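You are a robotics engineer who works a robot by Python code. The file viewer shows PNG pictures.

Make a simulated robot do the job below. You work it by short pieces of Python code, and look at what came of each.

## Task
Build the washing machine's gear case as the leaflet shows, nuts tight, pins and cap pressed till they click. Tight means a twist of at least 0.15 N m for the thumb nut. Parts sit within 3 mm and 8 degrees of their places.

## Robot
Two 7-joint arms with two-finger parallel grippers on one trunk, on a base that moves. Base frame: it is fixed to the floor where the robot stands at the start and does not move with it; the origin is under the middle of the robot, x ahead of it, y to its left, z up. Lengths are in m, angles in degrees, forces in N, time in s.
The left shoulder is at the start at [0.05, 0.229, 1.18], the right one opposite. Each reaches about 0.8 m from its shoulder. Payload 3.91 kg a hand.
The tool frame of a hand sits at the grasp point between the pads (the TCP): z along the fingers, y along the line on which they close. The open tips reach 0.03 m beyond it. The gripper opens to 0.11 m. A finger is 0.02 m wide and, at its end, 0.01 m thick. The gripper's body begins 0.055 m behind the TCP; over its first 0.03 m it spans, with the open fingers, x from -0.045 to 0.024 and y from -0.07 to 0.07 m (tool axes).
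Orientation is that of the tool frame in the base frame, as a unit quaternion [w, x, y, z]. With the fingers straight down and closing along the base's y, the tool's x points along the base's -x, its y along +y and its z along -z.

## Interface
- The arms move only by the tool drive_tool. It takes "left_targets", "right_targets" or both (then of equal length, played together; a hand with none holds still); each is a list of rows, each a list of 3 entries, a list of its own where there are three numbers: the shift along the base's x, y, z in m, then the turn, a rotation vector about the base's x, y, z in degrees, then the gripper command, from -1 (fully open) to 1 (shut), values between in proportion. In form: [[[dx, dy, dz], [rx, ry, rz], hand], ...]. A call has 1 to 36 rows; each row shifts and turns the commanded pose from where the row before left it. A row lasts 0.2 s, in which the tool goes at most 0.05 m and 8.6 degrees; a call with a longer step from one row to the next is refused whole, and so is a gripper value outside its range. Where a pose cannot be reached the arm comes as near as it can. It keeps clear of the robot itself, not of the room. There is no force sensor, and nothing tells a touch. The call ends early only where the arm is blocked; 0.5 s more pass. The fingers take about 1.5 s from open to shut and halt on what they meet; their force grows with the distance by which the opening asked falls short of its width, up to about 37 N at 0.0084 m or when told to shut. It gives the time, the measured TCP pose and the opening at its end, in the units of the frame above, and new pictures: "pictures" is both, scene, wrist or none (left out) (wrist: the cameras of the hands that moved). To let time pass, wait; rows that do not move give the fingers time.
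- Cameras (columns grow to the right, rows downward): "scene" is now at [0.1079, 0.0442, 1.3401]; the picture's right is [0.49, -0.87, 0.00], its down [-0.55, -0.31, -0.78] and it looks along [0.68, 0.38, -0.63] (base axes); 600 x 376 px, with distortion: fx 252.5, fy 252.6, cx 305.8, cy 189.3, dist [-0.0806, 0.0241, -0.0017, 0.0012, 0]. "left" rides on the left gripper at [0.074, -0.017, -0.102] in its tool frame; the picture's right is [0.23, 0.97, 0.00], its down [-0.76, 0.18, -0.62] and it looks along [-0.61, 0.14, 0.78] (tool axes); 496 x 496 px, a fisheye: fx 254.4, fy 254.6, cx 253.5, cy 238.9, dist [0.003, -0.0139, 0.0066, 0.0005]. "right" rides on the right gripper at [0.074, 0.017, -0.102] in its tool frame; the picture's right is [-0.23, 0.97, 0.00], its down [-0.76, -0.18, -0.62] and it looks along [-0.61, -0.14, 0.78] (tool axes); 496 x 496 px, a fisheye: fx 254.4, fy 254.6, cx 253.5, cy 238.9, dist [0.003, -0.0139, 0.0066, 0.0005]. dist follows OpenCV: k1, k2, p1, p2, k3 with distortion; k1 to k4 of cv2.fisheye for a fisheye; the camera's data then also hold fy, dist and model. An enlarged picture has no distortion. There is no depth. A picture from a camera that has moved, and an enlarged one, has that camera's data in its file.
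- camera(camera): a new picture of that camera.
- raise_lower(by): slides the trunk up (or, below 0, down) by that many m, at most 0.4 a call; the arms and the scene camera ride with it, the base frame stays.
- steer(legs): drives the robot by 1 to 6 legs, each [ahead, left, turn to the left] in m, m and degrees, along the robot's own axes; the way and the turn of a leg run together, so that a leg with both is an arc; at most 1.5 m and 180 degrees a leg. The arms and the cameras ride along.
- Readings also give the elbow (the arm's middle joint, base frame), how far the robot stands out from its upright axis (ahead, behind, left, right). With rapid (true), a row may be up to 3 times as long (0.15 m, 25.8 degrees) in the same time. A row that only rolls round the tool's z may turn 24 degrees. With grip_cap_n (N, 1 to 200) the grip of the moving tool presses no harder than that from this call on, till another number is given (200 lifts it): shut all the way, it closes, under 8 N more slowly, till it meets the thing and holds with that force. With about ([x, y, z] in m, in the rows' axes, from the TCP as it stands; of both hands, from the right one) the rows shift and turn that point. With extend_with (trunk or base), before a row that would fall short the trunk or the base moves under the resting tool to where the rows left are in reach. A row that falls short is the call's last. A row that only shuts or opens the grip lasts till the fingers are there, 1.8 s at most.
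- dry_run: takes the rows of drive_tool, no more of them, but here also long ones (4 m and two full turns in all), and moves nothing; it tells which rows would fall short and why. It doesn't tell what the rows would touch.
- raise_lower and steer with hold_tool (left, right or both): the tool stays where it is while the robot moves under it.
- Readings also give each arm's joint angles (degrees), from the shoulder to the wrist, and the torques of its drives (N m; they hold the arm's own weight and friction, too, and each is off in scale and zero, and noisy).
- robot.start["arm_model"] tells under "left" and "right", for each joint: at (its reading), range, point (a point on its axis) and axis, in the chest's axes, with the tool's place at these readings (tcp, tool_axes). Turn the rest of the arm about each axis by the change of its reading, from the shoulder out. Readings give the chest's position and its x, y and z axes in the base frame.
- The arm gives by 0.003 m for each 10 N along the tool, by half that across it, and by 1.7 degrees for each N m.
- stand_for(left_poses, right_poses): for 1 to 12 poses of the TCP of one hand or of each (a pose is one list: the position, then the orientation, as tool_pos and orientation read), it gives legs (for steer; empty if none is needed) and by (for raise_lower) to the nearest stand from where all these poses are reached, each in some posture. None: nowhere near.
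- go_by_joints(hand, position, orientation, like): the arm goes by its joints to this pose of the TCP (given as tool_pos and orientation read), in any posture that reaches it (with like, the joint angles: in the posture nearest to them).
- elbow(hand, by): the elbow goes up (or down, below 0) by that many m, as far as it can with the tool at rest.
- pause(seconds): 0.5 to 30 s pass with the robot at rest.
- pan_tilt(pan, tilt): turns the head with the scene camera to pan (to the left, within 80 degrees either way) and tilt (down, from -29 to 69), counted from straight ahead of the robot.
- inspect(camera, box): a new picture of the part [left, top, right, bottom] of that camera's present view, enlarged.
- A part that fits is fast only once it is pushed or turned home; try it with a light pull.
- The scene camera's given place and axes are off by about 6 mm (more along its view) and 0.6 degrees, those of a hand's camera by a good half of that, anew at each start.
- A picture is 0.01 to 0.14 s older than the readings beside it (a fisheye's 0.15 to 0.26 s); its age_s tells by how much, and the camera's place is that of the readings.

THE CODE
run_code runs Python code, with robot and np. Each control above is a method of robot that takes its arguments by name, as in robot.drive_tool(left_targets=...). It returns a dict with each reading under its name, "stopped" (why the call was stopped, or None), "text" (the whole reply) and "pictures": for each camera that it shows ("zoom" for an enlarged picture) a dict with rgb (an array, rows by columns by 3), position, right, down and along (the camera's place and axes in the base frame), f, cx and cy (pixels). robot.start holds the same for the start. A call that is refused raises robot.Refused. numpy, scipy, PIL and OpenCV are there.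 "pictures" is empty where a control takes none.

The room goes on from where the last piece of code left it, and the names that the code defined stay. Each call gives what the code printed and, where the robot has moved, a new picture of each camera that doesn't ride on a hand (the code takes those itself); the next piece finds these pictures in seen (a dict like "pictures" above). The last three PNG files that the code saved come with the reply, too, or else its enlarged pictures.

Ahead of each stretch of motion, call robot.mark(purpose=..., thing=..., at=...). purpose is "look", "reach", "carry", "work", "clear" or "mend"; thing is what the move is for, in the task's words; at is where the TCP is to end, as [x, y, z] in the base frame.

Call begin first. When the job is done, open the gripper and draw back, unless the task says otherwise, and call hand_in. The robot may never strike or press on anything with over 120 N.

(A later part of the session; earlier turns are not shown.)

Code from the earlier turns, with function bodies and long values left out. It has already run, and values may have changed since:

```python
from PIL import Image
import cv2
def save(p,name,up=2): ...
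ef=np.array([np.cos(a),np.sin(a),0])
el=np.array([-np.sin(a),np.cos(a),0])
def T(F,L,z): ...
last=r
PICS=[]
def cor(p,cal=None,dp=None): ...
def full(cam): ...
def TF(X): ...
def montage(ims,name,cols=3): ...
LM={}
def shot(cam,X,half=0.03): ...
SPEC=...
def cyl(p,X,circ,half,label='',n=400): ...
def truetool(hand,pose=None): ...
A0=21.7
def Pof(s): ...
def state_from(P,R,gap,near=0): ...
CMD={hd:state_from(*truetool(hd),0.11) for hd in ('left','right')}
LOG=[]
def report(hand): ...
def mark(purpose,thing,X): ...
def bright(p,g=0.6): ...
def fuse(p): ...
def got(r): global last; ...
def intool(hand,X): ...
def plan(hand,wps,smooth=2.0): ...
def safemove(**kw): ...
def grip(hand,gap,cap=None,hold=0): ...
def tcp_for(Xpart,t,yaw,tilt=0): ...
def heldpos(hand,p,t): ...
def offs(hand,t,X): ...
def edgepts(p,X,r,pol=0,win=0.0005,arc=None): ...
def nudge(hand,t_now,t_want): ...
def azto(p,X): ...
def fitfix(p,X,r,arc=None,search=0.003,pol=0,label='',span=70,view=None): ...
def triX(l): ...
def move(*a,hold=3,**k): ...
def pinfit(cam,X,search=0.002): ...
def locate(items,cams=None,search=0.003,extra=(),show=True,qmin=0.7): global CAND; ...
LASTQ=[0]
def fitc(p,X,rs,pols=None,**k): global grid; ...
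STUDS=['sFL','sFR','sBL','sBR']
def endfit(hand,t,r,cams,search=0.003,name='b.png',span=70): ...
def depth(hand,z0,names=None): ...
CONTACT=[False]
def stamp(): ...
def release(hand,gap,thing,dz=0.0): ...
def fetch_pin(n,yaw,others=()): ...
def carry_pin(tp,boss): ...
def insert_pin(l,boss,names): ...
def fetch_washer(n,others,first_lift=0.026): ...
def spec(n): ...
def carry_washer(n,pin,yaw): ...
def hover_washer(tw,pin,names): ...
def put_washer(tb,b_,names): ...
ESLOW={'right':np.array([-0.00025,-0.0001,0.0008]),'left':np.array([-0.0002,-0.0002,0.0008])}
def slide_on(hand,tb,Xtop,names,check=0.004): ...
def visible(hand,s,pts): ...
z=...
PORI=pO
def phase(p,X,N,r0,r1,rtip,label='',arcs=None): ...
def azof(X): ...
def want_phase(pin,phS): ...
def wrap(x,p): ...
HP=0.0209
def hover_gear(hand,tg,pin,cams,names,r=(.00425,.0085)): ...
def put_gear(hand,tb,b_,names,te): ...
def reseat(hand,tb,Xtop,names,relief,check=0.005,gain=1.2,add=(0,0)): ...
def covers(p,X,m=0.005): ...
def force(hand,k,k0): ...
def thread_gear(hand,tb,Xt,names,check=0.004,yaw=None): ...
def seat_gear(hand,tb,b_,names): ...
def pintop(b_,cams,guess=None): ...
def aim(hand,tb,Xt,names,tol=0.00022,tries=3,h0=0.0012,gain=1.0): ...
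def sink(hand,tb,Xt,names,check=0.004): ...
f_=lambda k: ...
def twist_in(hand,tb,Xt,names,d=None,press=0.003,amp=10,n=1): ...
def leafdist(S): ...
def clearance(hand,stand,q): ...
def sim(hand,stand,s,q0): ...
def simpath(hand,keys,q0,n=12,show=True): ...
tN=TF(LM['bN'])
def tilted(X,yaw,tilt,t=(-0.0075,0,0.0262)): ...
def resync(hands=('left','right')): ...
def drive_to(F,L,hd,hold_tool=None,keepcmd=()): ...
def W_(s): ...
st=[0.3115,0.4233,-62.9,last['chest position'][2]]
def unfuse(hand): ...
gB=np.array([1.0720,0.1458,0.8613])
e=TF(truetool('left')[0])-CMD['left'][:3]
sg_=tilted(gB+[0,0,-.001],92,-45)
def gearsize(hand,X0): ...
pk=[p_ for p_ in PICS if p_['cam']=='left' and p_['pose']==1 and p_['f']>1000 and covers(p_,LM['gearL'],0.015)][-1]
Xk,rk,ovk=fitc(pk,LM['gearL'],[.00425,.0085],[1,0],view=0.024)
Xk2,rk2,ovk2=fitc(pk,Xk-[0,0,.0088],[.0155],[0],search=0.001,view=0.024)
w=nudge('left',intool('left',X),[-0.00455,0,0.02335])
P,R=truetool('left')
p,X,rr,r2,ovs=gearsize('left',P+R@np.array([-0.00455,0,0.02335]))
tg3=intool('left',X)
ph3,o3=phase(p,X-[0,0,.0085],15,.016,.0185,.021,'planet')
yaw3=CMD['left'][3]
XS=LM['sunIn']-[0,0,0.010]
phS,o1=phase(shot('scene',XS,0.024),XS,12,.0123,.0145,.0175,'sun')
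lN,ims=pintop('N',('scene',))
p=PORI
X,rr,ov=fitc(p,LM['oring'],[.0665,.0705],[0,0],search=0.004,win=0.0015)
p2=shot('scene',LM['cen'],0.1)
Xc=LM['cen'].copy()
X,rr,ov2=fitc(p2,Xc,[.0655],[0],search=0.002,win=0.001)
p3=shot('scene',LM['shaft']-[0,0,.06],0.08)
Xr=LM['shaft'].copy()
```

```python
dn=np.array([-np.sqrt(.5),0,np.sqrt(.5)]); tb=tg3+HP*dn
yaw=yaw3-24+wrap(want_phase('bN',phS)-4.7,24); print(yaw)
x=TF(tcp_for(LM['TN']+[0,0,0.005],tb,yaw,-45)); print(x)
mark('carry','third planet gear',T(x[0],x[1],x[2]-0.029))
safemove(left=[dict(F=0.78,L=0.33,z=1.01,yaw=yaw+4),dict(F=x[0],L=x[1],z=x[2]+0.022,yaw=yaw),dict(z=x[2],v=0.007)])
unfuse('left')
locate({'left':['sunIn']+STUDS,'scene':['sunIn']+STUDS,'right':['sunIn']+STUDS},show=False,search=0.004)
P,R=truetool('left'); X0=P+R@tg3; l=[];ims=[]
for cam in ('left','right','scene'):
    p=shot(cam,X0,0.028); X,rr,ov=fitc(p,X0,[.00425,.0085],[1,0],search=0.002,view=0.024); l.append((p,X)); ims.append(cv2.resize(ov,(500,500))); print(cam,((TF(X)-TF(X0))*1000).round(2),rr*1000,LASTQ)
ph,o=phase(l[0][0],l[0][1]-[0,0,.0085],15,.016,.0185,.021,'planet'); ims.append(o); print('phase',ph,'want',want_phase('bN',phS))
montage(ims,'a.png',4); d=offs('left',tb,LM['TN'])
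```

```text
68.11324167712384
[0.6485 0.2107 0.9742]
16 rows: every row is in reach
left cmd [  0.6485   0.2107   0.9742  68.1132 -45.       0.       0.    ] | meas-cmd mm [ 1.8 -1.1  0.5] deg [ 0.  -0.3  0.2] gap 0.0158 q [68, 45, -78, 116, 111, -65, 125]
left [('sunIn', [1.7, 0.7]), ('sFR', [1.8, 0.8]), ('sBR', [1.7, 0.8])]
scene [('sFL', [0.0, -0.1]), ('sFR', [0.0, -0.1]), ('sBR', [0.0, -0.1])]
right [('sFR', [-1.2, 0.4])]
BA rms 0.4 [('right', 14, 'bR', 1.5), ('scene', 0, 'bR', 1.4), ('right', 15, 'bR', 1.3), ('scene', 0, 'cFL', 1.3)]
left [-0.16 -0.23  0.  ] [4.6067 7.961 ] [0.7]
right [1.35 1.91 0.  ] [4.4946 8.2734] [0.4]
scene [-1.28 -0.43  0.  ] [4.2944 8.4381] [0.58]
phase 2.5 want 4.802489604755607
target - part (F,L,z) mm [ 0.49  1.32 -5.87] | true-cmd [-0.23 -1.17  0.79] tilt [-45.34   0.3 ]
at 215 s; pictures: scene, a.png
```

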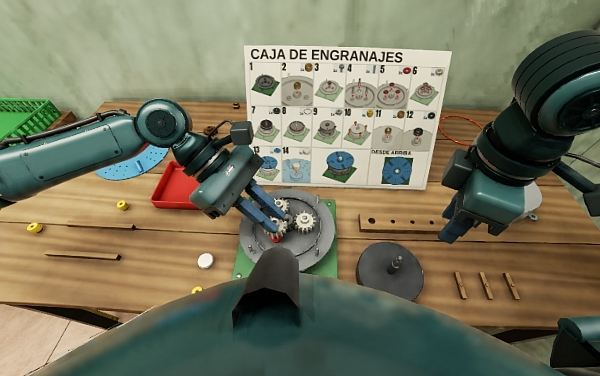

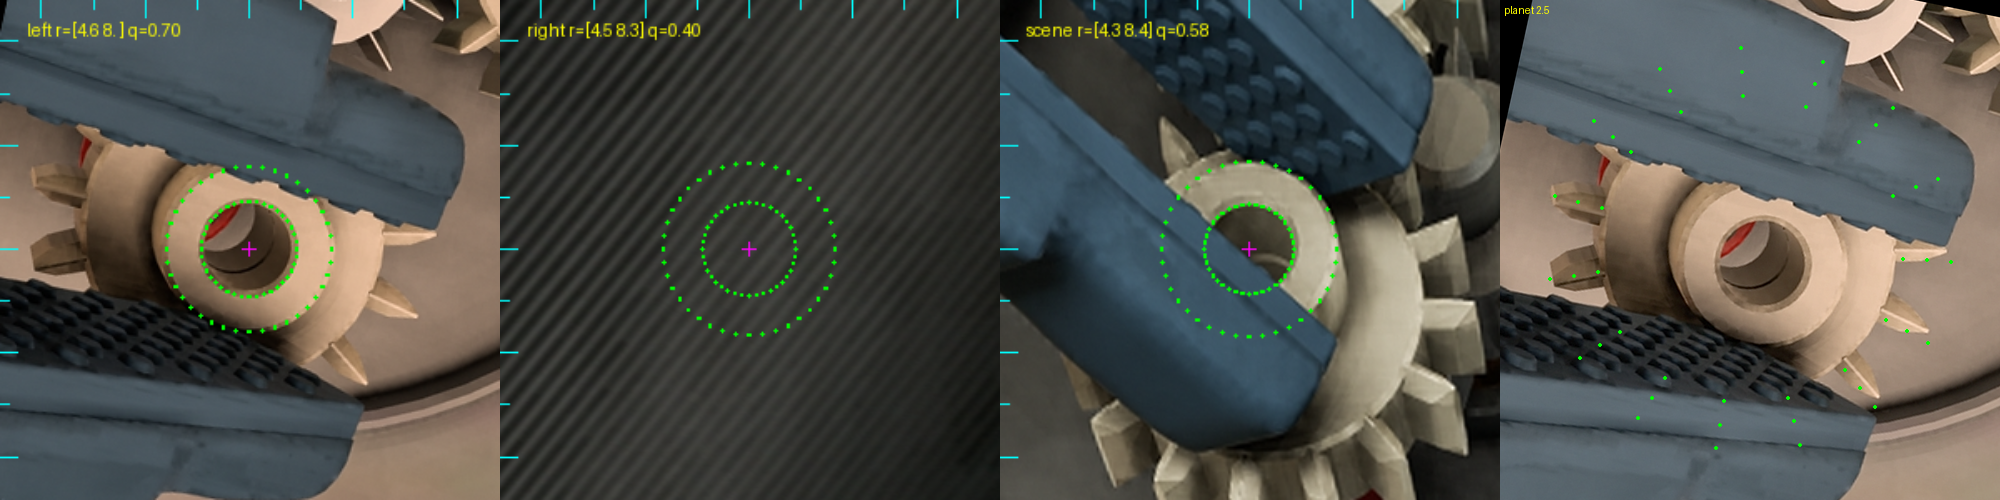

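```python
pl,ps=l[0][0],l[2][0]
Xa,ova=fitfix(pl,l[0][1],.00475,arc='all',search=0.001,view=0.024)
Xh=triX([(pl,Xa-[0,0,0]),(ps,fitfix(ps,l[2][1]+[0,0,.0005],.00475,arc=[(-150,60)],search=0.001)[0])])
Xr0=Xh-[0,0,0.0093]
Xb_,ovb=fitfix(pl,Xr0,.0156,arc=[(55,125),(215,275)],search=0.002,view=0.024)
Xc_,ovc=fitfix(ps,Xr0,.0156,arc=[(170,275)],search=0.002,view=0.024)
Xr=triX([(pl,Xb_),(ps,Xc_)]); print('hub',(TF(Xh)-TF(X0))*1000,'root-hub',(TF(Xr)-TF(Xh))*1000,'left only',(TF(Xb_)-TF(Xh))*1000,'scene only',(TF(Xc_)-TF(Xh))*1000)
A=cyl(bright(pl),Xh,[(Xh[2],.00475),(Xh[2]-.0005,.00425),(Xh[2]-.0093,.00425),(Xh[2]-.0209,.00425),(LM['TN'][2],.0028,LM['TN']),(LM['TN'][2]-.0012,.004,LM['TN'])],0.009,n=600)
montage([cv2.resize(o,(600,600)) for o in (ovb,ovc)]+[A],'a.png')
```

```text
tri [0.6427 0.1966 0.9534] resid mm [0.29 0.29]
tri [0.6428 0.1963 0.9448] resid mm [0.06 0.06]
hub [-0.454  -0.1914 -1.973 ] root-hub [ 0.1559 -0.2217 -8.565 ] left only [ 0.04 -0.4  -9.3 ] scene only [ 0.56 -0.06 -9.3 ]
at 215 s; pictures: a.png
```

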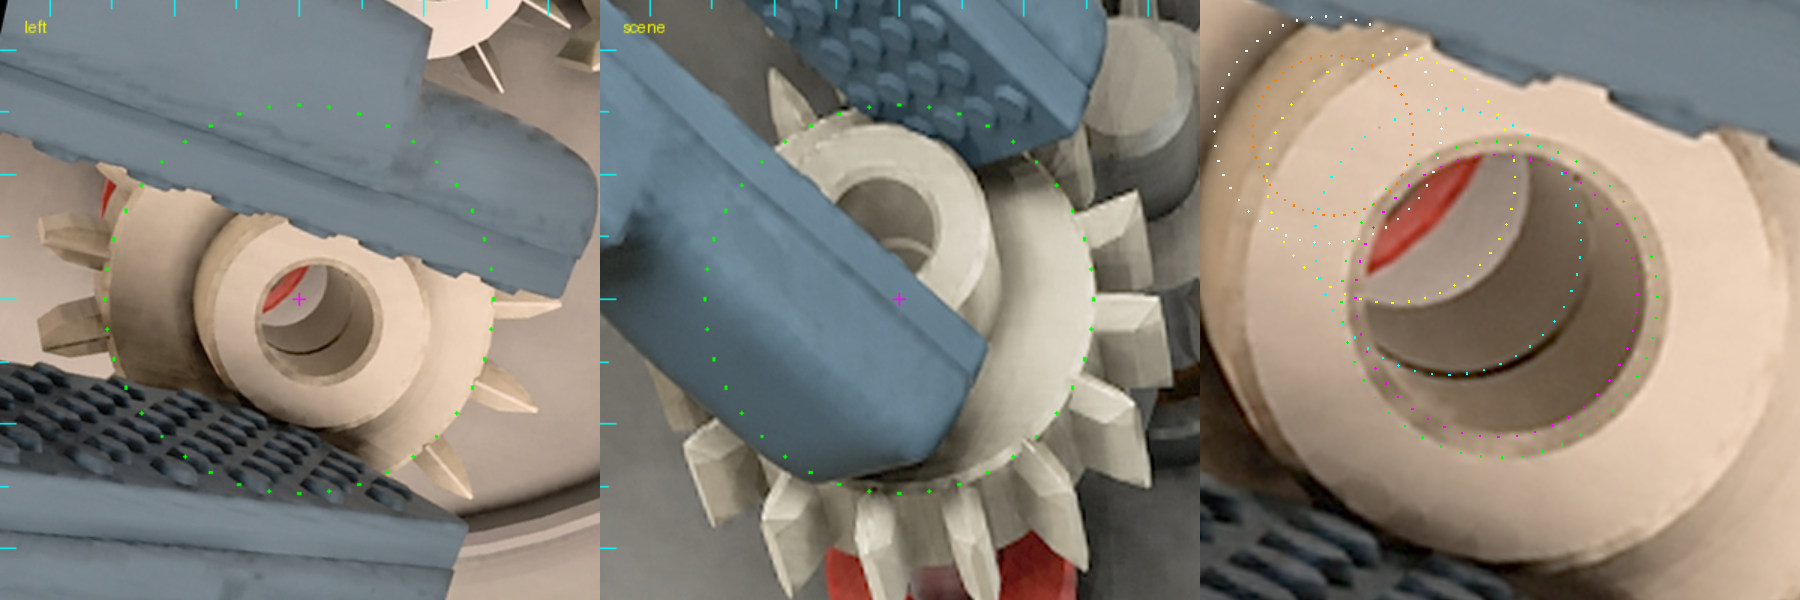

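```python
import inspect as _i
print({k:TF(v).round(4) for k,v in LM.items()}); print(SPEC, STUDS, ESLOW)
```

```text
{'bF': array([0.7017, 0.1969, 0.8996]), 'bR': array([0.6715, 0.1469, 0.8995]), 'bN': array([0.6432, 0.1981, 0.8996]), 'cen': array([0.6721, 0.1806, 0.8975]), 'sBL': array([0.7312, 0.2375, 0.9181]), 'sBR': array([0.729 , 0.1217, 0.9183]), 'sFL': array([0.6153, 0.2397, 0.9181]), 'sFR': array([0.6132, 0.1238, 0.9181]), 'cBL': array([0.7592, 0.2649, 0.8498]), 'cBR': array([0.7563, 0.0932, 0.8501]), 'cFR': array([0.5845, 0.0966, 0.8497]), 'cFL': array([0.5877, 0.2684, 0.8492]), 'nutA': array([0.5517, 0.3356, 0.8586]), 'cap': array([0.614 , 0.3386, 0.8533]), 'gearL': array([0.631 , 0.4287, 0.8605]), 'sun': array([0.7089, 0.0049, 0.8967]), 'pin1': array([ 0.7074, -0.0409,  0.8754]), 'pin2': array([ 0.7067, -0.083 ,  0.8754]), 'nutB': array([0.7364, 0.5688, 0.8586]), 'nutC': array([0.6704, 0.7438, 0.8584]), 'seal': array([0.8796, 0.7999, 0.8503]), 'w2': array([ 0.575 , -0.1975,  0.8518]), 'w3': array([ 0.5741, -0.2476,  0.8518]), 'w1': array([ 0.576 , -0.1473,  0.852 ]), 'gearR': array([ 0.6672, -0.356 ,  0.8612]), 'cover': array([ 0.7927, -0.3191,  0.9   ]), 'bushA': array([0.9425, 0.3463, 0.8518]), 'bushB': array([1.1404, 0.3807, 0.8522]), 'puls': array([0.9233, 0.6375, 0.8586]), 'shaft': array([ 0.5955, -0.0121,  0.9271]), 'pin3': array([ 0.7058, -0.125 ,  0.8756]), 'gearBrown': array([1.011 , 0.4298, 0.86  ]), 'bush1': array([0.6723, 0.1806, 0.9036]), 'sunIn': array([0.672 , 0.1806, 0.9266]), 'P1': array([ 0.708 , -0.0402,  0.8752]), 'P2': array([ 0.7074, -0.0822,  0.8748]), 'P3': array([ 0.7065, -0.1242,  0.8748]), 'TF': array([0.6992, 0.1959, 0.9286]), 'TR': array([0.6704, 0.1451, 0.9287]), 'TN': array([0.6435, 0.198 , 0.9286]), 'gearB': array([1.0706, 0.1452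, 0.8591]), 'nutD': array([ 1.0677, -0.1759,  0.8593]), 'oring': array([ 1.0439, -0.3233,  0.843 ]), 'coverC': array([ 0.7927, -0.3191,  0.9   ])}
{'b': ([0.0043, 0.008], [1, -1]), 'cen': ([0.0115, 0.0145], [1, -1]), 's': ([0.002], [-1]), 'bush': ([0.0073, 0.0109], [1, 0]), 'nut': ([0.0033], [1]), 'gear': ([0.00425, 0.0085], [1, 0]), 'cap': ([0.0141], [-1]), 'w': ([0.0044, 0.011], [0, 0]), 'sun': ([0.0047], [-1]), 'pin': ([0.0029], [-1]), 'shaft': ([0.0024], [-1]), 'T': ([0.0021], [-1])} ['sFL', 'sFR', 'sBL', 'sBR'] {'right': array([-0.0003, -0.0001,  0.0008]), 'left': array([-0.0002, -0.0002,  0.0008])}
at 215 s; pictures: none, as the robot has not moved
```

```python
XB=T(0.6428,0.1960,0.9325); tb=intool('left',XB); print(tb*1000)
P,R=truetool('left'); print(TF(P), state_from(P,R,0))
pl=shot('left',LM['TN'],0.05); pr=shot('right',LM['TN'],0.06); ps=shot('scene',LM['TN'],0.08)
montage([cv2.resize(bright(p,0.8)['rgb'],(660,660)) for p in (pl,pr,ps)],'a.png',3)
montage([full('left')['rgb'],full('right')['rgb']],'b.png',2)
```

```text
[-19.926   -0.1625  40.2829]
[0.6483 0.2096 0.975 ] [  0.6483   0.2096   0.975   68.1689 -45.3409   0.3008   0.    ]
at 215 s; pictures: a.png, b.png
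```

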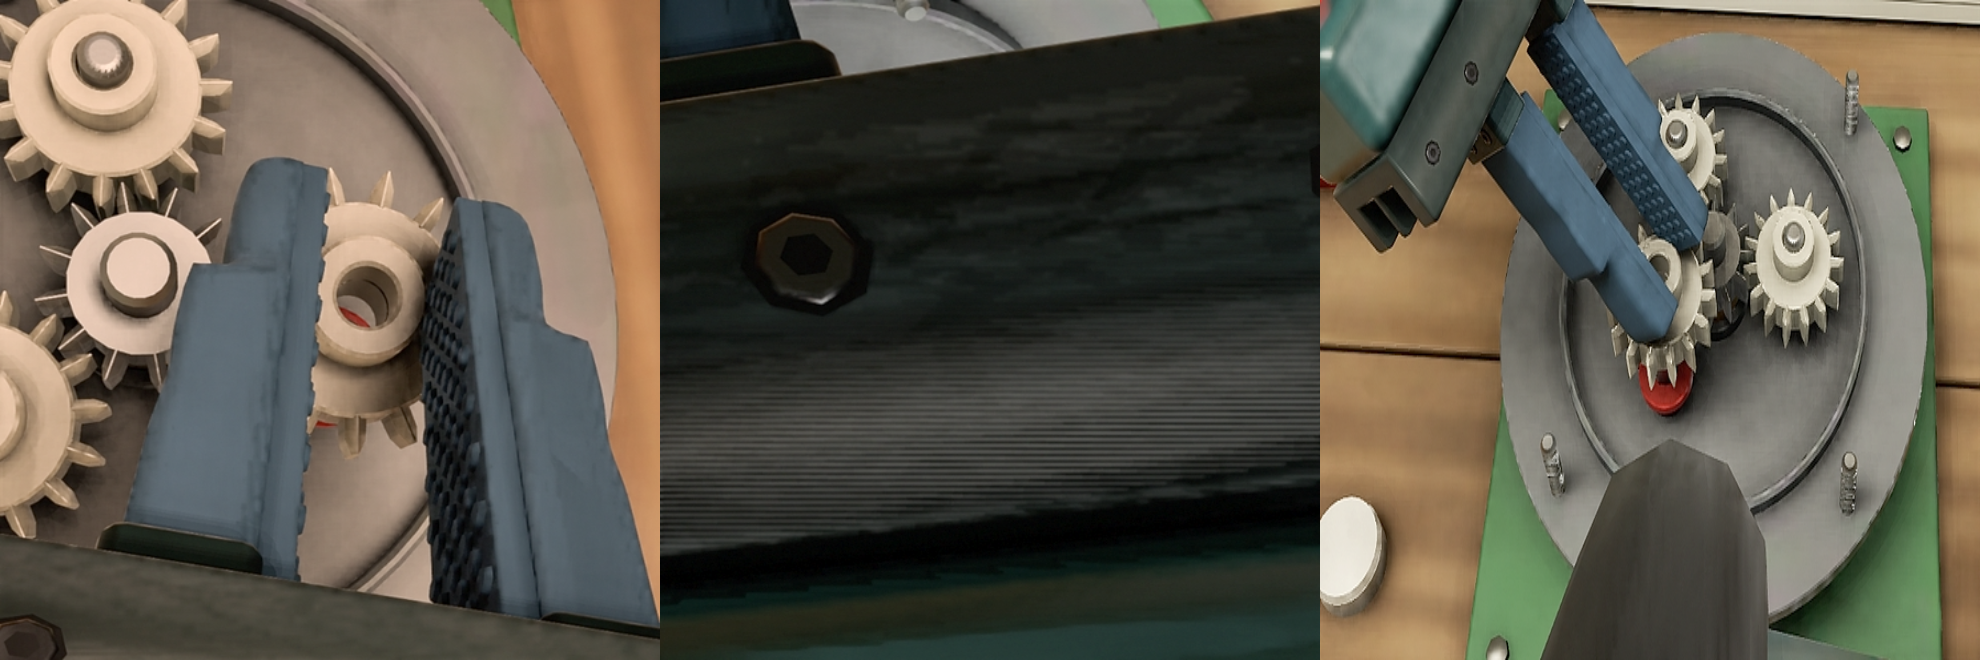

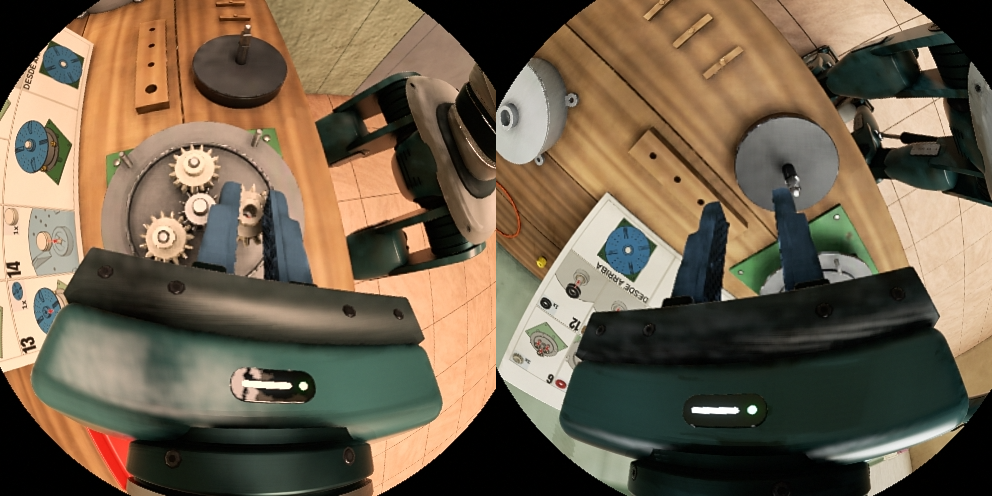

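```python
mark('carry','third planet gear',Pof(CMD['left'])+[0,0,-0.028])
names3=['sFR','sBR','sunIn','TR','TF','sFL','sBL']
d=offs('left',tb,LM['TN'])
move(left=[dict(dF=d[0],dL=d[1],dz=d[2]+0.0015,v=0.004,rows=1)],smooth=1)
locate({'left':['sFR','sBR','sunIn','sFL','sBL']},show=False,search=0.002)
d=offs('left',tb,LM['TN'])
pl=shot('left',LM['TN'],0.02); ps=shot('scene',LM['TN'],0.03)
P,R=truetool('left'); Xb=P+R@tb
montage([cyl(bright(pl,0.8),LM['TN'],[(0.9286,0.0021),(0.926,0.004),(Xb[2],0.00425,Xb)],0.012,n=660),cv2.resize(bright(ps,0.8)['rgb'],(660,660))],'a.png',3)
```

```text
target - part (F,L,z) mm [ 0.7   1.98 -3.93] | true-cmd [-0.23 -1.17  0.79] tilt [-45.34   0.3 ]
left cmd [  0.6492   0.2127   0.9718  68.1132 -45.       0.       0.    ] | meas-cmd mm [-0.3 -2.2  0.8] deg [ 0.  -0.3  0.2] gap 0.0158 q [68, 46, -78, 116, 111, -65, 124]
left [('sFR', [1.3, 1.5]), ('sBR', [0.9, 1.5]), ('sunIn', [1.0, 1.3])]
BA rms 0.4 [('right', 14, 'bR', 1.5), ('scene', 0, 'bR', 1.4), ('right', 15, 'bR', 1.3), ('scene', 0, 'cFL', 1.3)]
target - part (F,L,z) mm [ 0.39 -0.2  -1.33] | true-cmd [-0.73 -1.02  0.65] tilt [-45.21   0.16]
at 216 s; pictures: scene, a.png
```

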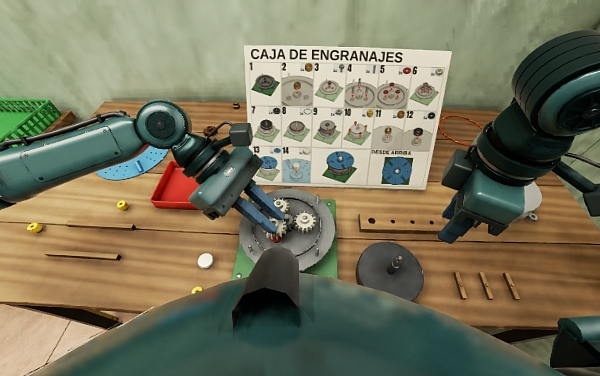

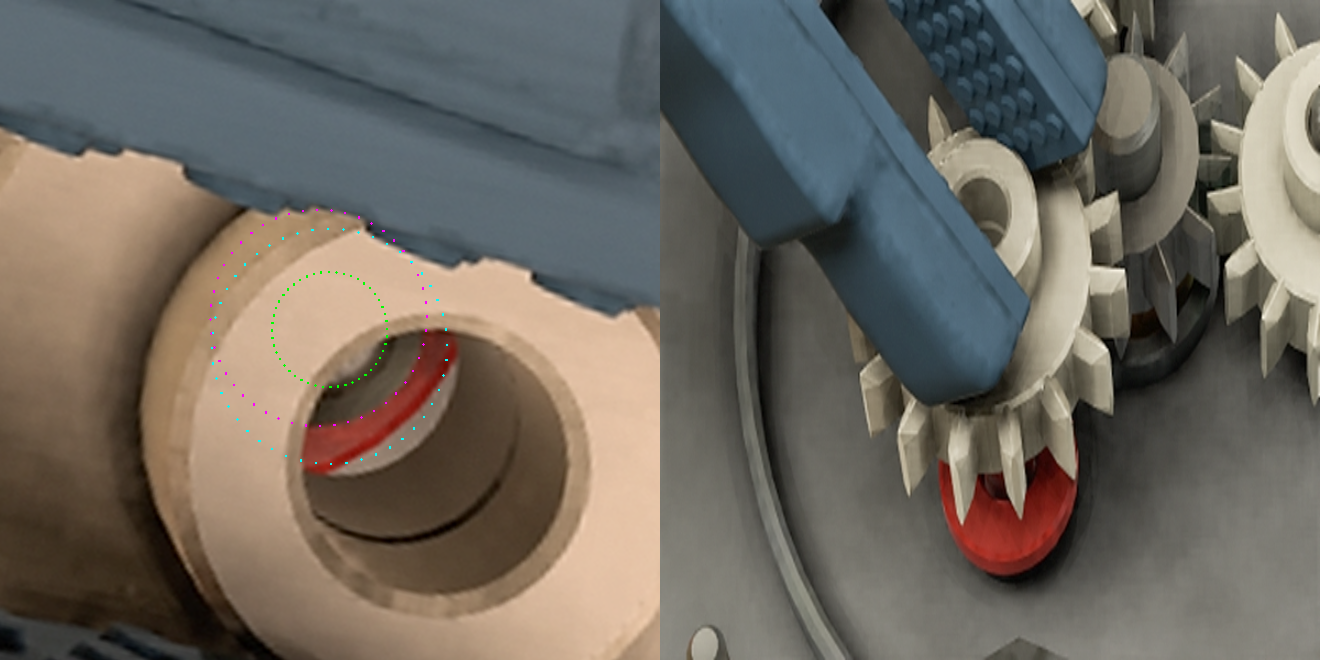

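```python
P,R=truetool('left'); Xb=P+R@tb
tb=intool('left',Xb+(-0.00025*ef-0.0002*el))
d=offs('left',tb,LM['TN']); zt0=P[2]+d[2]; CONTACT[0]=True
move(left=[dict(dF=d[0],dL=d[1],rows=1),dict(z=zt0-0.005,v=0.002)],smooth=1)
dp=depth('left',zt0,['sFR','sBR','sunIn','sFL','sBL']); CONTACT[0]=False; offs('left',tb,LM['TN'])
pl=shot('left',LM['TN'],0.02); ps=shot('scene',LM['TN'],0.03)
P,R=truetool('left'); Xb=P+R@tb
montage([cyl(bright(pl,0.8),LM['TN'],[(0.9286,0.0021),(0.926,0.004),(Xb[2],0.00425,Xb)],0.012,n=660),cv2.resize(bright(ps,0.8)['rgb'],(660,660))],'a.png',3)
```

```text
target - part (F,L,z) mm [ 0.64 -0.   -1.33] | true-cmd [-0.73 -1.02  0.65] tilt [-45.21   0.16]
left cmd [  0.6499   0.2127   0.9661  68.1132 -45.       0.       0.    ] | meas-cmd mm [ 0.3 -2.3  1.5] deg [ 0.1 -0.2  0.2] gap 0.0158 q [68, 46, -78, 115, 110, -64, 124]
left [('sFR', [0.5, -0.9]), ('sBR', [0.5, -0.9]), ('sunIn', [0.5, -1.0])]
BA rms 0.4 [('right', 14, 'bR', 1.5), ('scene', 0, 'bR', 1.4), ('right', 15, 'bR', 1.3), ('scene', 0, 'cFL', 1.3)]
true-cmd [-0.38 -1.25  1.23] depth mm 3.77
target - part (F,L,z) mm [-0.29  0.2   3.76] | true-cmd [-0.38 -1.25  1.23] tilt [-45.22   0.28]
at 218 s; pictures: scene, a.png
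```

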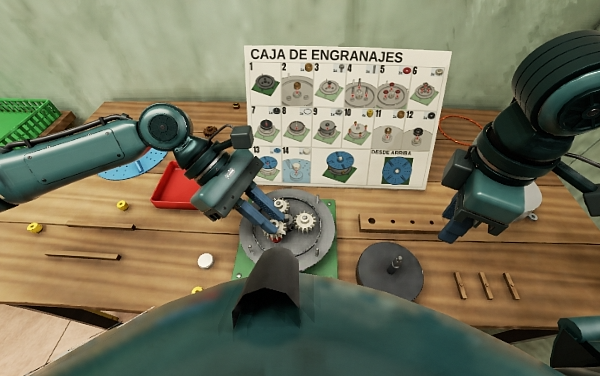

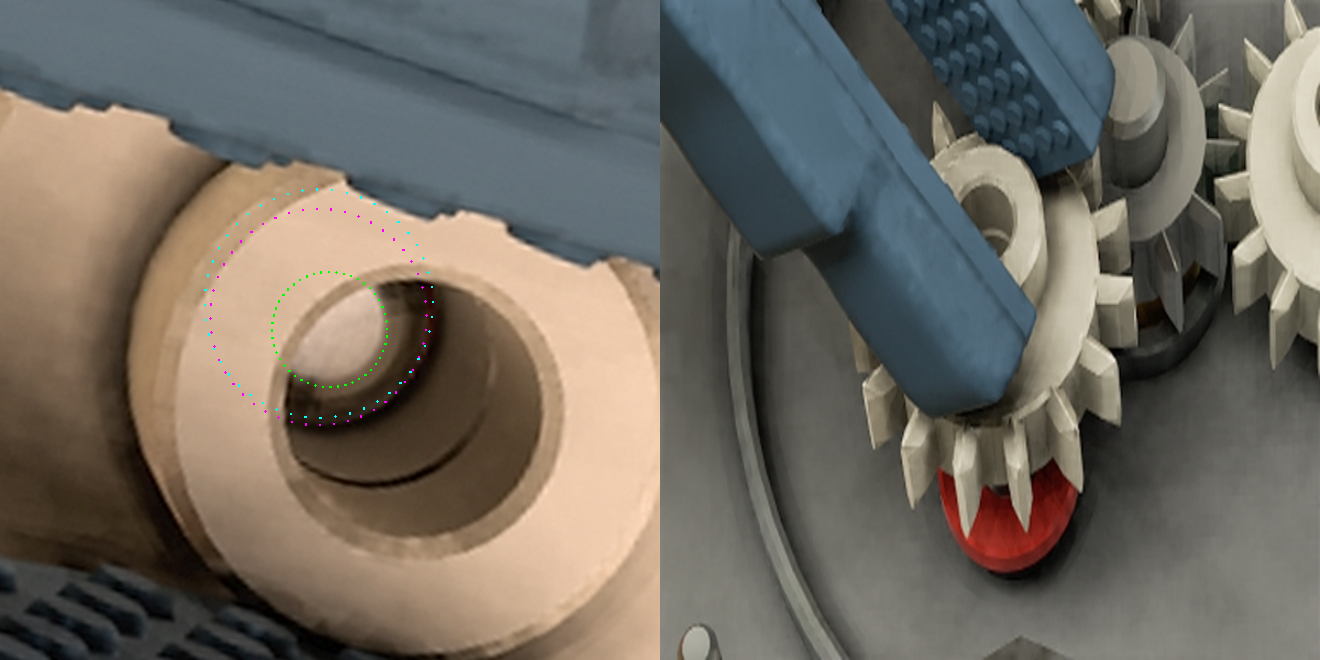

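```python
d=offs('left',tb,LM['bN']+[0,0,0.005]); CONTACT[0]=True
move(left=[dict(dF=d[0]*0.5,dL=d[1]*0.5,dz=-0.004,v=0.002),dict(dz=d[2]+0.004,v=0.004)],smooth=1)
locate({'left':['sFR','sBR','sunIn','sFL','sBL']},show=False,search=0.005); d=offs('left',tb,LM['bN']+[0,0,.0045]); CONTACT[0]=False
pl=shot('left',LM['TN'],0.05); ps=shot('scene',LM['cen'],0.07)
montage([cv2.resize(bright(p,0.8)['rgb'],(800,800)) for p in (pl,ps)],'a.png',3)
```

```text
target - part (F,L,z) mm [ -0.51   0.31 -21.06] | true-cmd [-0.38 -1.25  1.23] tilt [-45.22   0.28]
left cmd [  0.6496   0.2129   0.945   68.1132 -45.       0.       0.    ] | meas-cmd mm [ 0.  -1.2  1.6] deg [ 0.  -0.3  0.2] gap 0.0158 q [65, 45, -79, 114, 109, -63, 122]
left [('sFR', [0.1, -0.3]), ('sBR', [0.5, -0.2]), ('sunIn', [0.3, -0.1])]
BA rms 0.4 [('right', 14, 'bR', 1.5), ('scene', 0, 'bR', 1.4), ('right', 15, 'bR', 1.3), ('scene', 0, 'cFL', 1.3)]
target - part (F,L,z) mm [-0.45  0.21 -0.19] | true-cmd [-0.19 -1.22  0.9 ] tilt [-45.31   0.21]
at 220 s; pictures: scene, a.png
```

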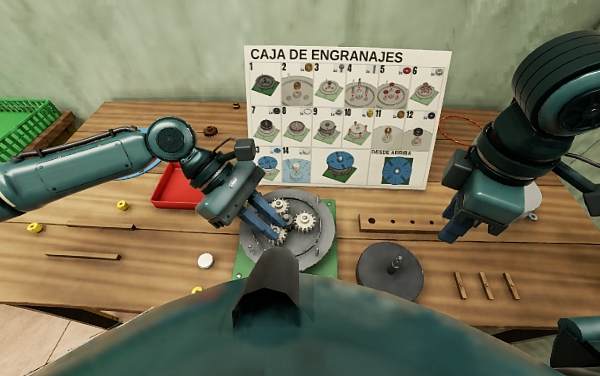

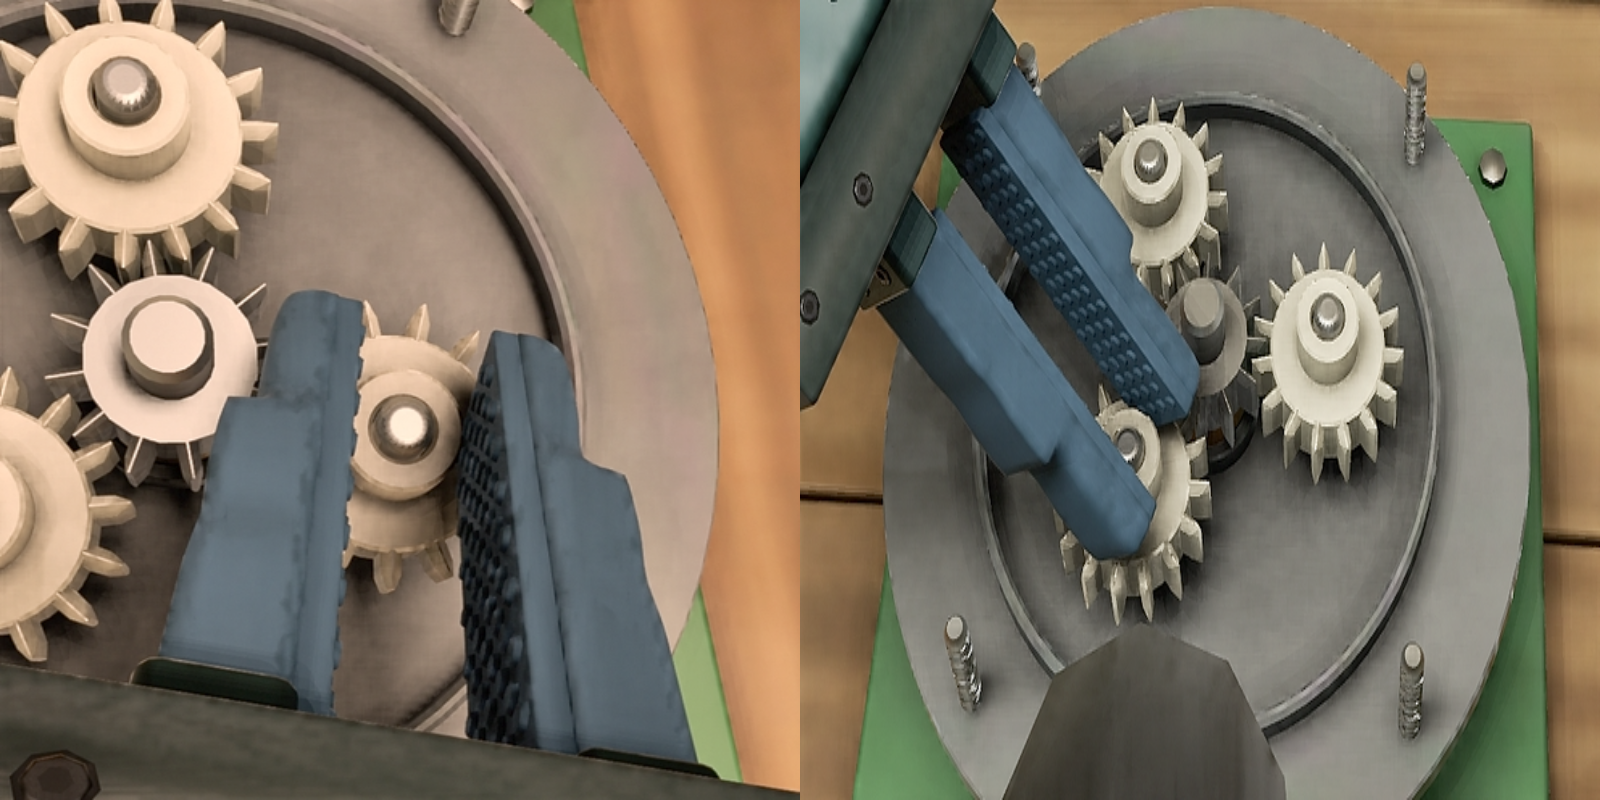

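```python
release('left',0.023,'third planet gear')
S=TF(LM['shaft'])
mark('reach','ring gear',T(S[0],S[1],0.903))
safemove(left=[dict(dz=0.025,dL=0.004,v=0.015),dict(F=0.635,L=0.345,z=1.02,gap=0.04)],
         right=[dict(F=S[0],L=S[1],z=0.972,gap=0.036,v=0.025)])
ps=shot('scene',LM['cen'],0.075); pl=shot('left',LM['cen'],0.075); pr=shot('right',LM['shaft']-[0,0,0.04],0.075)
montage([cv2.resize(bright(p,0.8)['rgb'],(660,660)) for p in (pl,ps,pr)],'a.png',3)
z=robot.inspect(camera='scene',box=[245,100,345,150])['pictures']['zoom']; Image.fromarray(z['rgb']).resize((1600,800),Image.LANCZOS).save('b.png')
```

```text
left gap 0.0225 
11 rows: right hand would fall short: row 4 (row 4: joint 4 at its end (1 is at the shoulder); short by 0.01 m and 0.0 degrees; the last pose is in reach with the trunk moved by -0.05 m; with extend_with the robot looks for a place from which the rows are in reach)
Traceback (most recent call last):
  File "code108", line 4, in <module>
    safemove(left=[dict(dz=0.025,dL=0.004,v=0.015),dict(F=0.635,L=0.345,z=1.02,gap=0.04)],
    ~~~~~~~~^^^^^^^^^^^^^^^^^^^^^^^^^^^^^^^^^^^^^^^^^^^^^^^^^^^^^^^^^^^^^^^^^^^^^^^^^^^^^^
  File "code32", line 42, in safemove
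    if 'every row is in reach' not in r['text']: raise RuntimeError('not in reach')
                                                 ^^^^^^^^^^^^^^^^^^^^^^^^^^^^^^^^^^
RuntimeError: not in reach
at 221 s; pictures: scene
```

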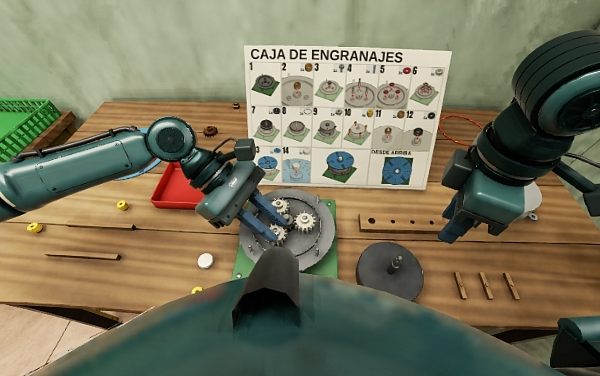

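```python
print(last['text'])
st=TF(np.r_[last['robot x, y, heading'][:2],0]); hd=last['robot x, y, heading'][2]-A0; cz=last['chest position'][2]; print(st,hd,cz)
qr=last['right_joint angles']
for dzc in (-0.05,0,0.05,0.08,0.1):
    out=[]
    for z in (1.0,0.972,0.94,0.903):
        q,e=sim('right',(st[0],st[1],hd,cz+dzc),[S[0],S[1],z,63.7,0,0],qr); out.append((z,round(q[3]),round(e*1000,1)))
    print(dzc,out)
print(robot.start['arm_model']['right'])
```

```text
time_s: 221.0
left_tool_pos: [0.5254, 0.4369, 0.9466]
left_orientation: [-0.273, -0.652, 0.654, -0.27]
left_finger_gap: 0.0225
left_joint angles: [65.3, 45.2, -79.0, 114.0, 108.7, -63.0, 121.9]
left_joint torques: [10.2, 0.82, 6.69, 0.83, 0.57, 0.4, 0.03]
left_elbow: [0.2884, 0.7553, 1.0848]
right_tool_pos: [0.5893, 0.168, 1.0296]
right_orientation: [0.001, -0.678, 0.735, 0.001]
right_finger_gap: 0.0298
right_joint angles: [99.5, 67.8, -88.8, 143.0, 100.1, -93.2, 16.1]
right_joint torques: [6.73, -1.56, 3.88, -1.5, -0.08, -0.02, -0.15]
right_elbow: [0.6259, -0.127, 1.1998]
left joints allow a turn about the tool's z of: [290.0, -50.0]
trunk travel left (down, up): [-0.399, 0.104]
robot x, y, heading: [0.2408, 0.2504, 25.8]
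stands out: [0.453, 0.295, 0.499, 0.565]
chest position: [0.2427, 0.2485, 1.1746]
chest axes: [[0.8994, 0.4371, 0.0], [-0.4371, 0.8994, 0.0], [0.0, 0.0, 1.0]]
head pan, tilt: [-2.9, 51.9]
[0.3163 0.1436 0.    ] 4.100000000000001 1.1746
-0.05 [(1.0, 142, 2.5), (0.972, 142, 7.0), (0.94, 142, 9.2), (0.903, 142, 7.6)]
0 [(1.0, 142, 8.8), (0.972, 142, 9.0), (0.94, 142, 6.1), (0.903, 142, 0.1)]
0.05 [(1.0, 142, 7.3), (0.972, 142, 3.0), (0.94, 141, 0.1), (0.903, 137, 0.0)]
0.08 [(1.0, 142, 2.6), (0.972, 141, 0.1), (0.94, 138, 0.0), (0.903, 134, 0.0)]
0.1 [(1.0, 141, 0.1), (0.972, 139, 0.0), (0.94, 136, 0.1), (0.903, 131, 0.0)]
{'at': [109.68, -0.69, -72.46, 72.41, 104.73, -111.63, 79.07], 'range': [[-66.0, 170.0], [-23.0, 147.0], [-147.0, 147.0], [2.0, 144.0], [-164.0, 164.0], [-115.0, 115.0], [-172.0, 172.0]], 'point': [[0.05, -0.1646, 0.0], [0.05, -0.229, 0.0], [0.1376, -0.2279, 0.0313], [0.3396, -0.2062, 0.11], [0.3753, -0.1241, 0.1501], [0.4114, 0.0621, 0.2253], [0.4115, 0.0621, 0.1703]], 'axis': [[0.0, -1.0, 0.0], [0.3368, 0.0, -0.9416], [0.9415, 0.0121, 0.3368], [-0.3177, -0.3013, 0.899], [0.1773, 0.9126, 0.3685], [0.9816, -0.1909, 0.0002], [0.0002, -0.0002, -1.0]], 'slides': [False, False, False, False, False, False, False], 'tcp': [0.4115, 0.062, 0.0353], 'tool_axes': [[-1.0, 0.0012, -0.0002], [0.0012, 1.0, -0.0002], [0.0002, -0.0002, -1.0]]}
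at 221 s; pictures: none, as the robot has not moved
```

```python
def trunk(by,**kw):
    r=robot.raise_lower(by=by,**kw); got(r); LOG.append(r['text'])
    for h_ in ('left','right'):
        if kw.get('hold_tool') not in (h_,'both'): CMD[h_][2]+=by
    print(r['stopped'],r['chest position']); report('left'); report('right'); return r
mark('clear','third planet gear',Pof(CMD['left'])+[0,0,0.07])
trunk(0.07)
mark('reach','ring gear',T(S[0],S[1],0.903))
safemove(left=[dict(F=0.635,L=0.345,z=1.02,gap=0.04)],
         right=[dict(F=S[0]+0.004,L=S[1]+0.001,z=0.972,gap=0.036,v=0.035)])
ps=shot('scene',LM['cen'],0.075); pl=shot('left',LM['cen'],0.075); pr=shot('right',LM['shaft']-[0,0,0.04],0.075)
montage([cv2.resize(bright(p,0.8)['rgb'],(660,660)) for p in (pl,ps,pr)],'a.png',3)
z=robot.inspect(camera='scene',box=[245,130,345,180])['pictures']['zoom']; Image.fromarray(z['rgb']).resize((1600,800),Image.LANCZOS).save('b.png')
```

```text
None [0.2415, 0.2484, 1.2494]
left cmd [  0.6496   0.2129   1.015   68.1132 -45.       0.       0.023 ] | meas-cmd mm [-0.3 -1.6  0.2] deg [ 0.  -0.3  0.2] gap 0.0225 q [65, 45, -80, 114, 109, -63, 121]
right cmd [ 0.6097 -0.0616  1.0996 63.6799  0.      0.      0.03  ] | meas-cmd mm [ 0.8 -0.3  0.5] deg [ 0. -0.  0.] gap 0.0298 q [99, 68, -89, 143, 99, -93, 16]
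9 rows: every row is in reach
left cmd [  0.635    0.345    1.02    68.1132 -45.       0.       0.04  ] | meas-cmd mm [ 0.3 -0.5 -2. ] deg [ 0.1 -0.2  0.2] gap 0.0397 q [61, 66, -74, 115, 119, -72, 102]
right cmd [ 0.5996 -0.0111  0.972  63.6799  0.      0.      0.036 ] | meas-cmd mm [-1.4 -0.2  0.7] deg [ 0. -0.  0.] gap 0.0360 q [81, 54, -103, 141, 71, -82, 30]
at 225 s; pictures: scene, a.png, b.png
```

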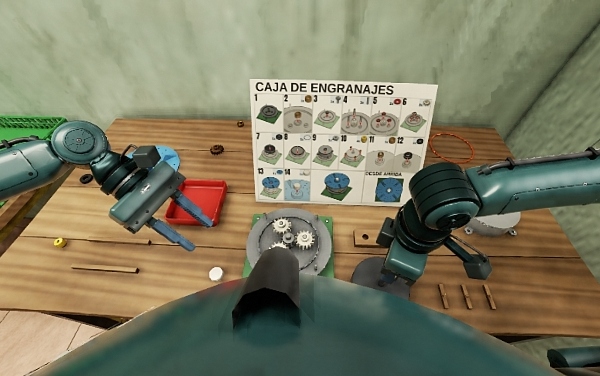

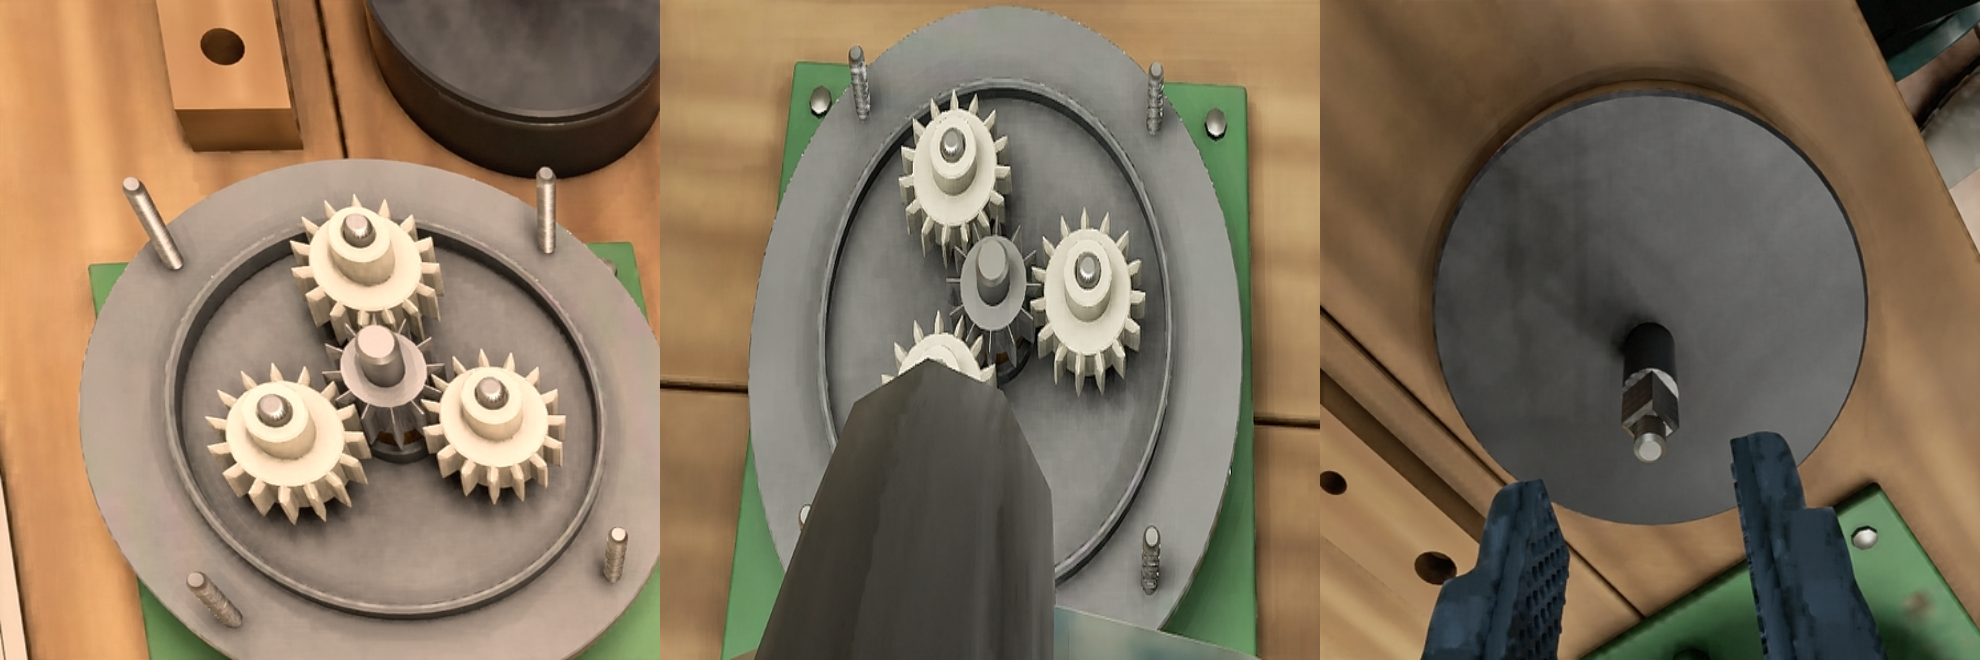

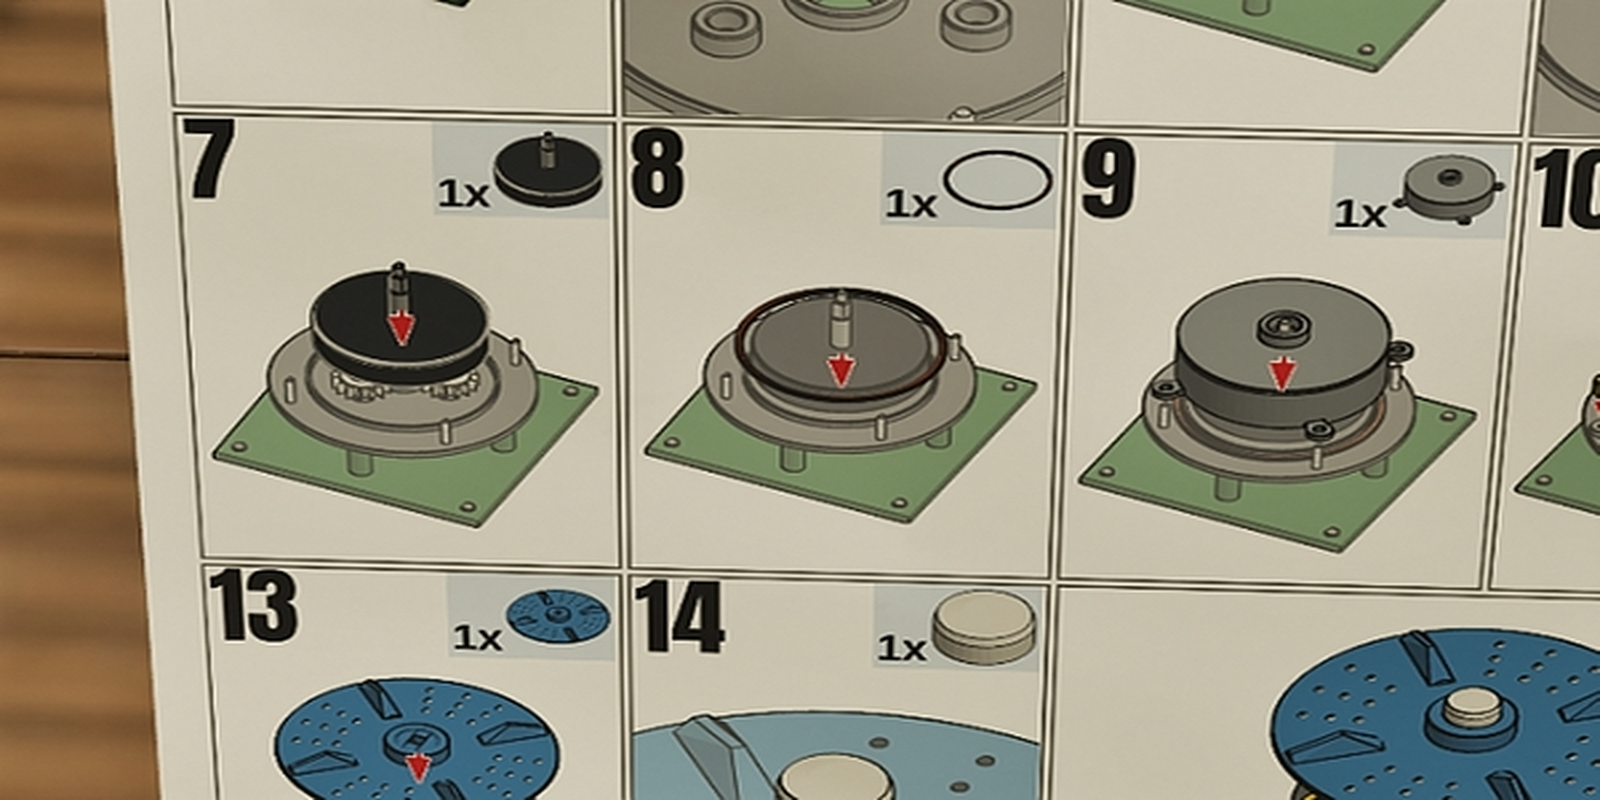

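```python
locate({'left':STUDS+['sunIn'],'scene':['sBL','sBR','sFR','sunIn']},show=False)
ims=[]
for b_ in 'FRN':
    l=[]
    for cam in ('left','scene'):
        if cam=='scene' and b_=='N': continue
        X0=LM['T'+b_]; p=shot(cam,X0,0.012); X,rr,ov=fitc(p,X0,[0.0021],[-1],search=0.003,label=b_); l.append((p,X)); ims.append(ov)
        print(b_,cam,((TF(X)-TF(LM['b'+b_]))*1000).round(2),rr)
    if len(l)>1: triX(l)
for b_ in 'FRN':
    X=LM['b'+b_]*0.4+LM['T'+b_]*0.6; X[2]=0.917
    p=shot('left',X,0.03); ph,im=phase(p,X,15,0.0165,0.020,0.021,b_); ims.append(cv2.resize(im,(300,300))); print(b_,ph,(azof(LM['b'+b_]))%24)
montage(ims,'a.png',4)
```

```text
left [('sFL', [0.7, 0.3]), ('sFR', [0.9, 0.1]), ('sBL', [1.3, 0.3]), ('sBR', [1.3, 0.0]), ('sunIn', [1.0, -0.1])]
scene [('sBL', [0.0, -0.2]), ('sBR', [0.0, -0.2]), ('sFR', [0.1, -0.1]), ('sunIn', [0.0, -0.1])]
BA rms 0.4 [('right', 14, 'bR', 1.5), ('scene', 0, 'bR', 1.4), ('right', 15, 'bR', 1.3), ('scene', 0, 'cFL', 1.3)]
F left [-0.21  1.52 29.92] [0.0028]
F scene [-1.31  0.28 29.92] [0.0026]
tri [0.7017 0.1974 0.9269] resid mm [0.21 0.21]
R left [-1.02  0.95 30.11] [0.0028]
R scene [-2.22 -0.29 30.11] [0.0026]
tri [0.6704 0.1465 0.9271] resid mm [0.24 0.24]
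N left [ 0.5   1.31 29.91] [0.0027]
F 12.25 4.848657763203448
R 11.0 4.884184142010142
N 0.25 4.898552815662583
at 225 s; pictures: a.png
```

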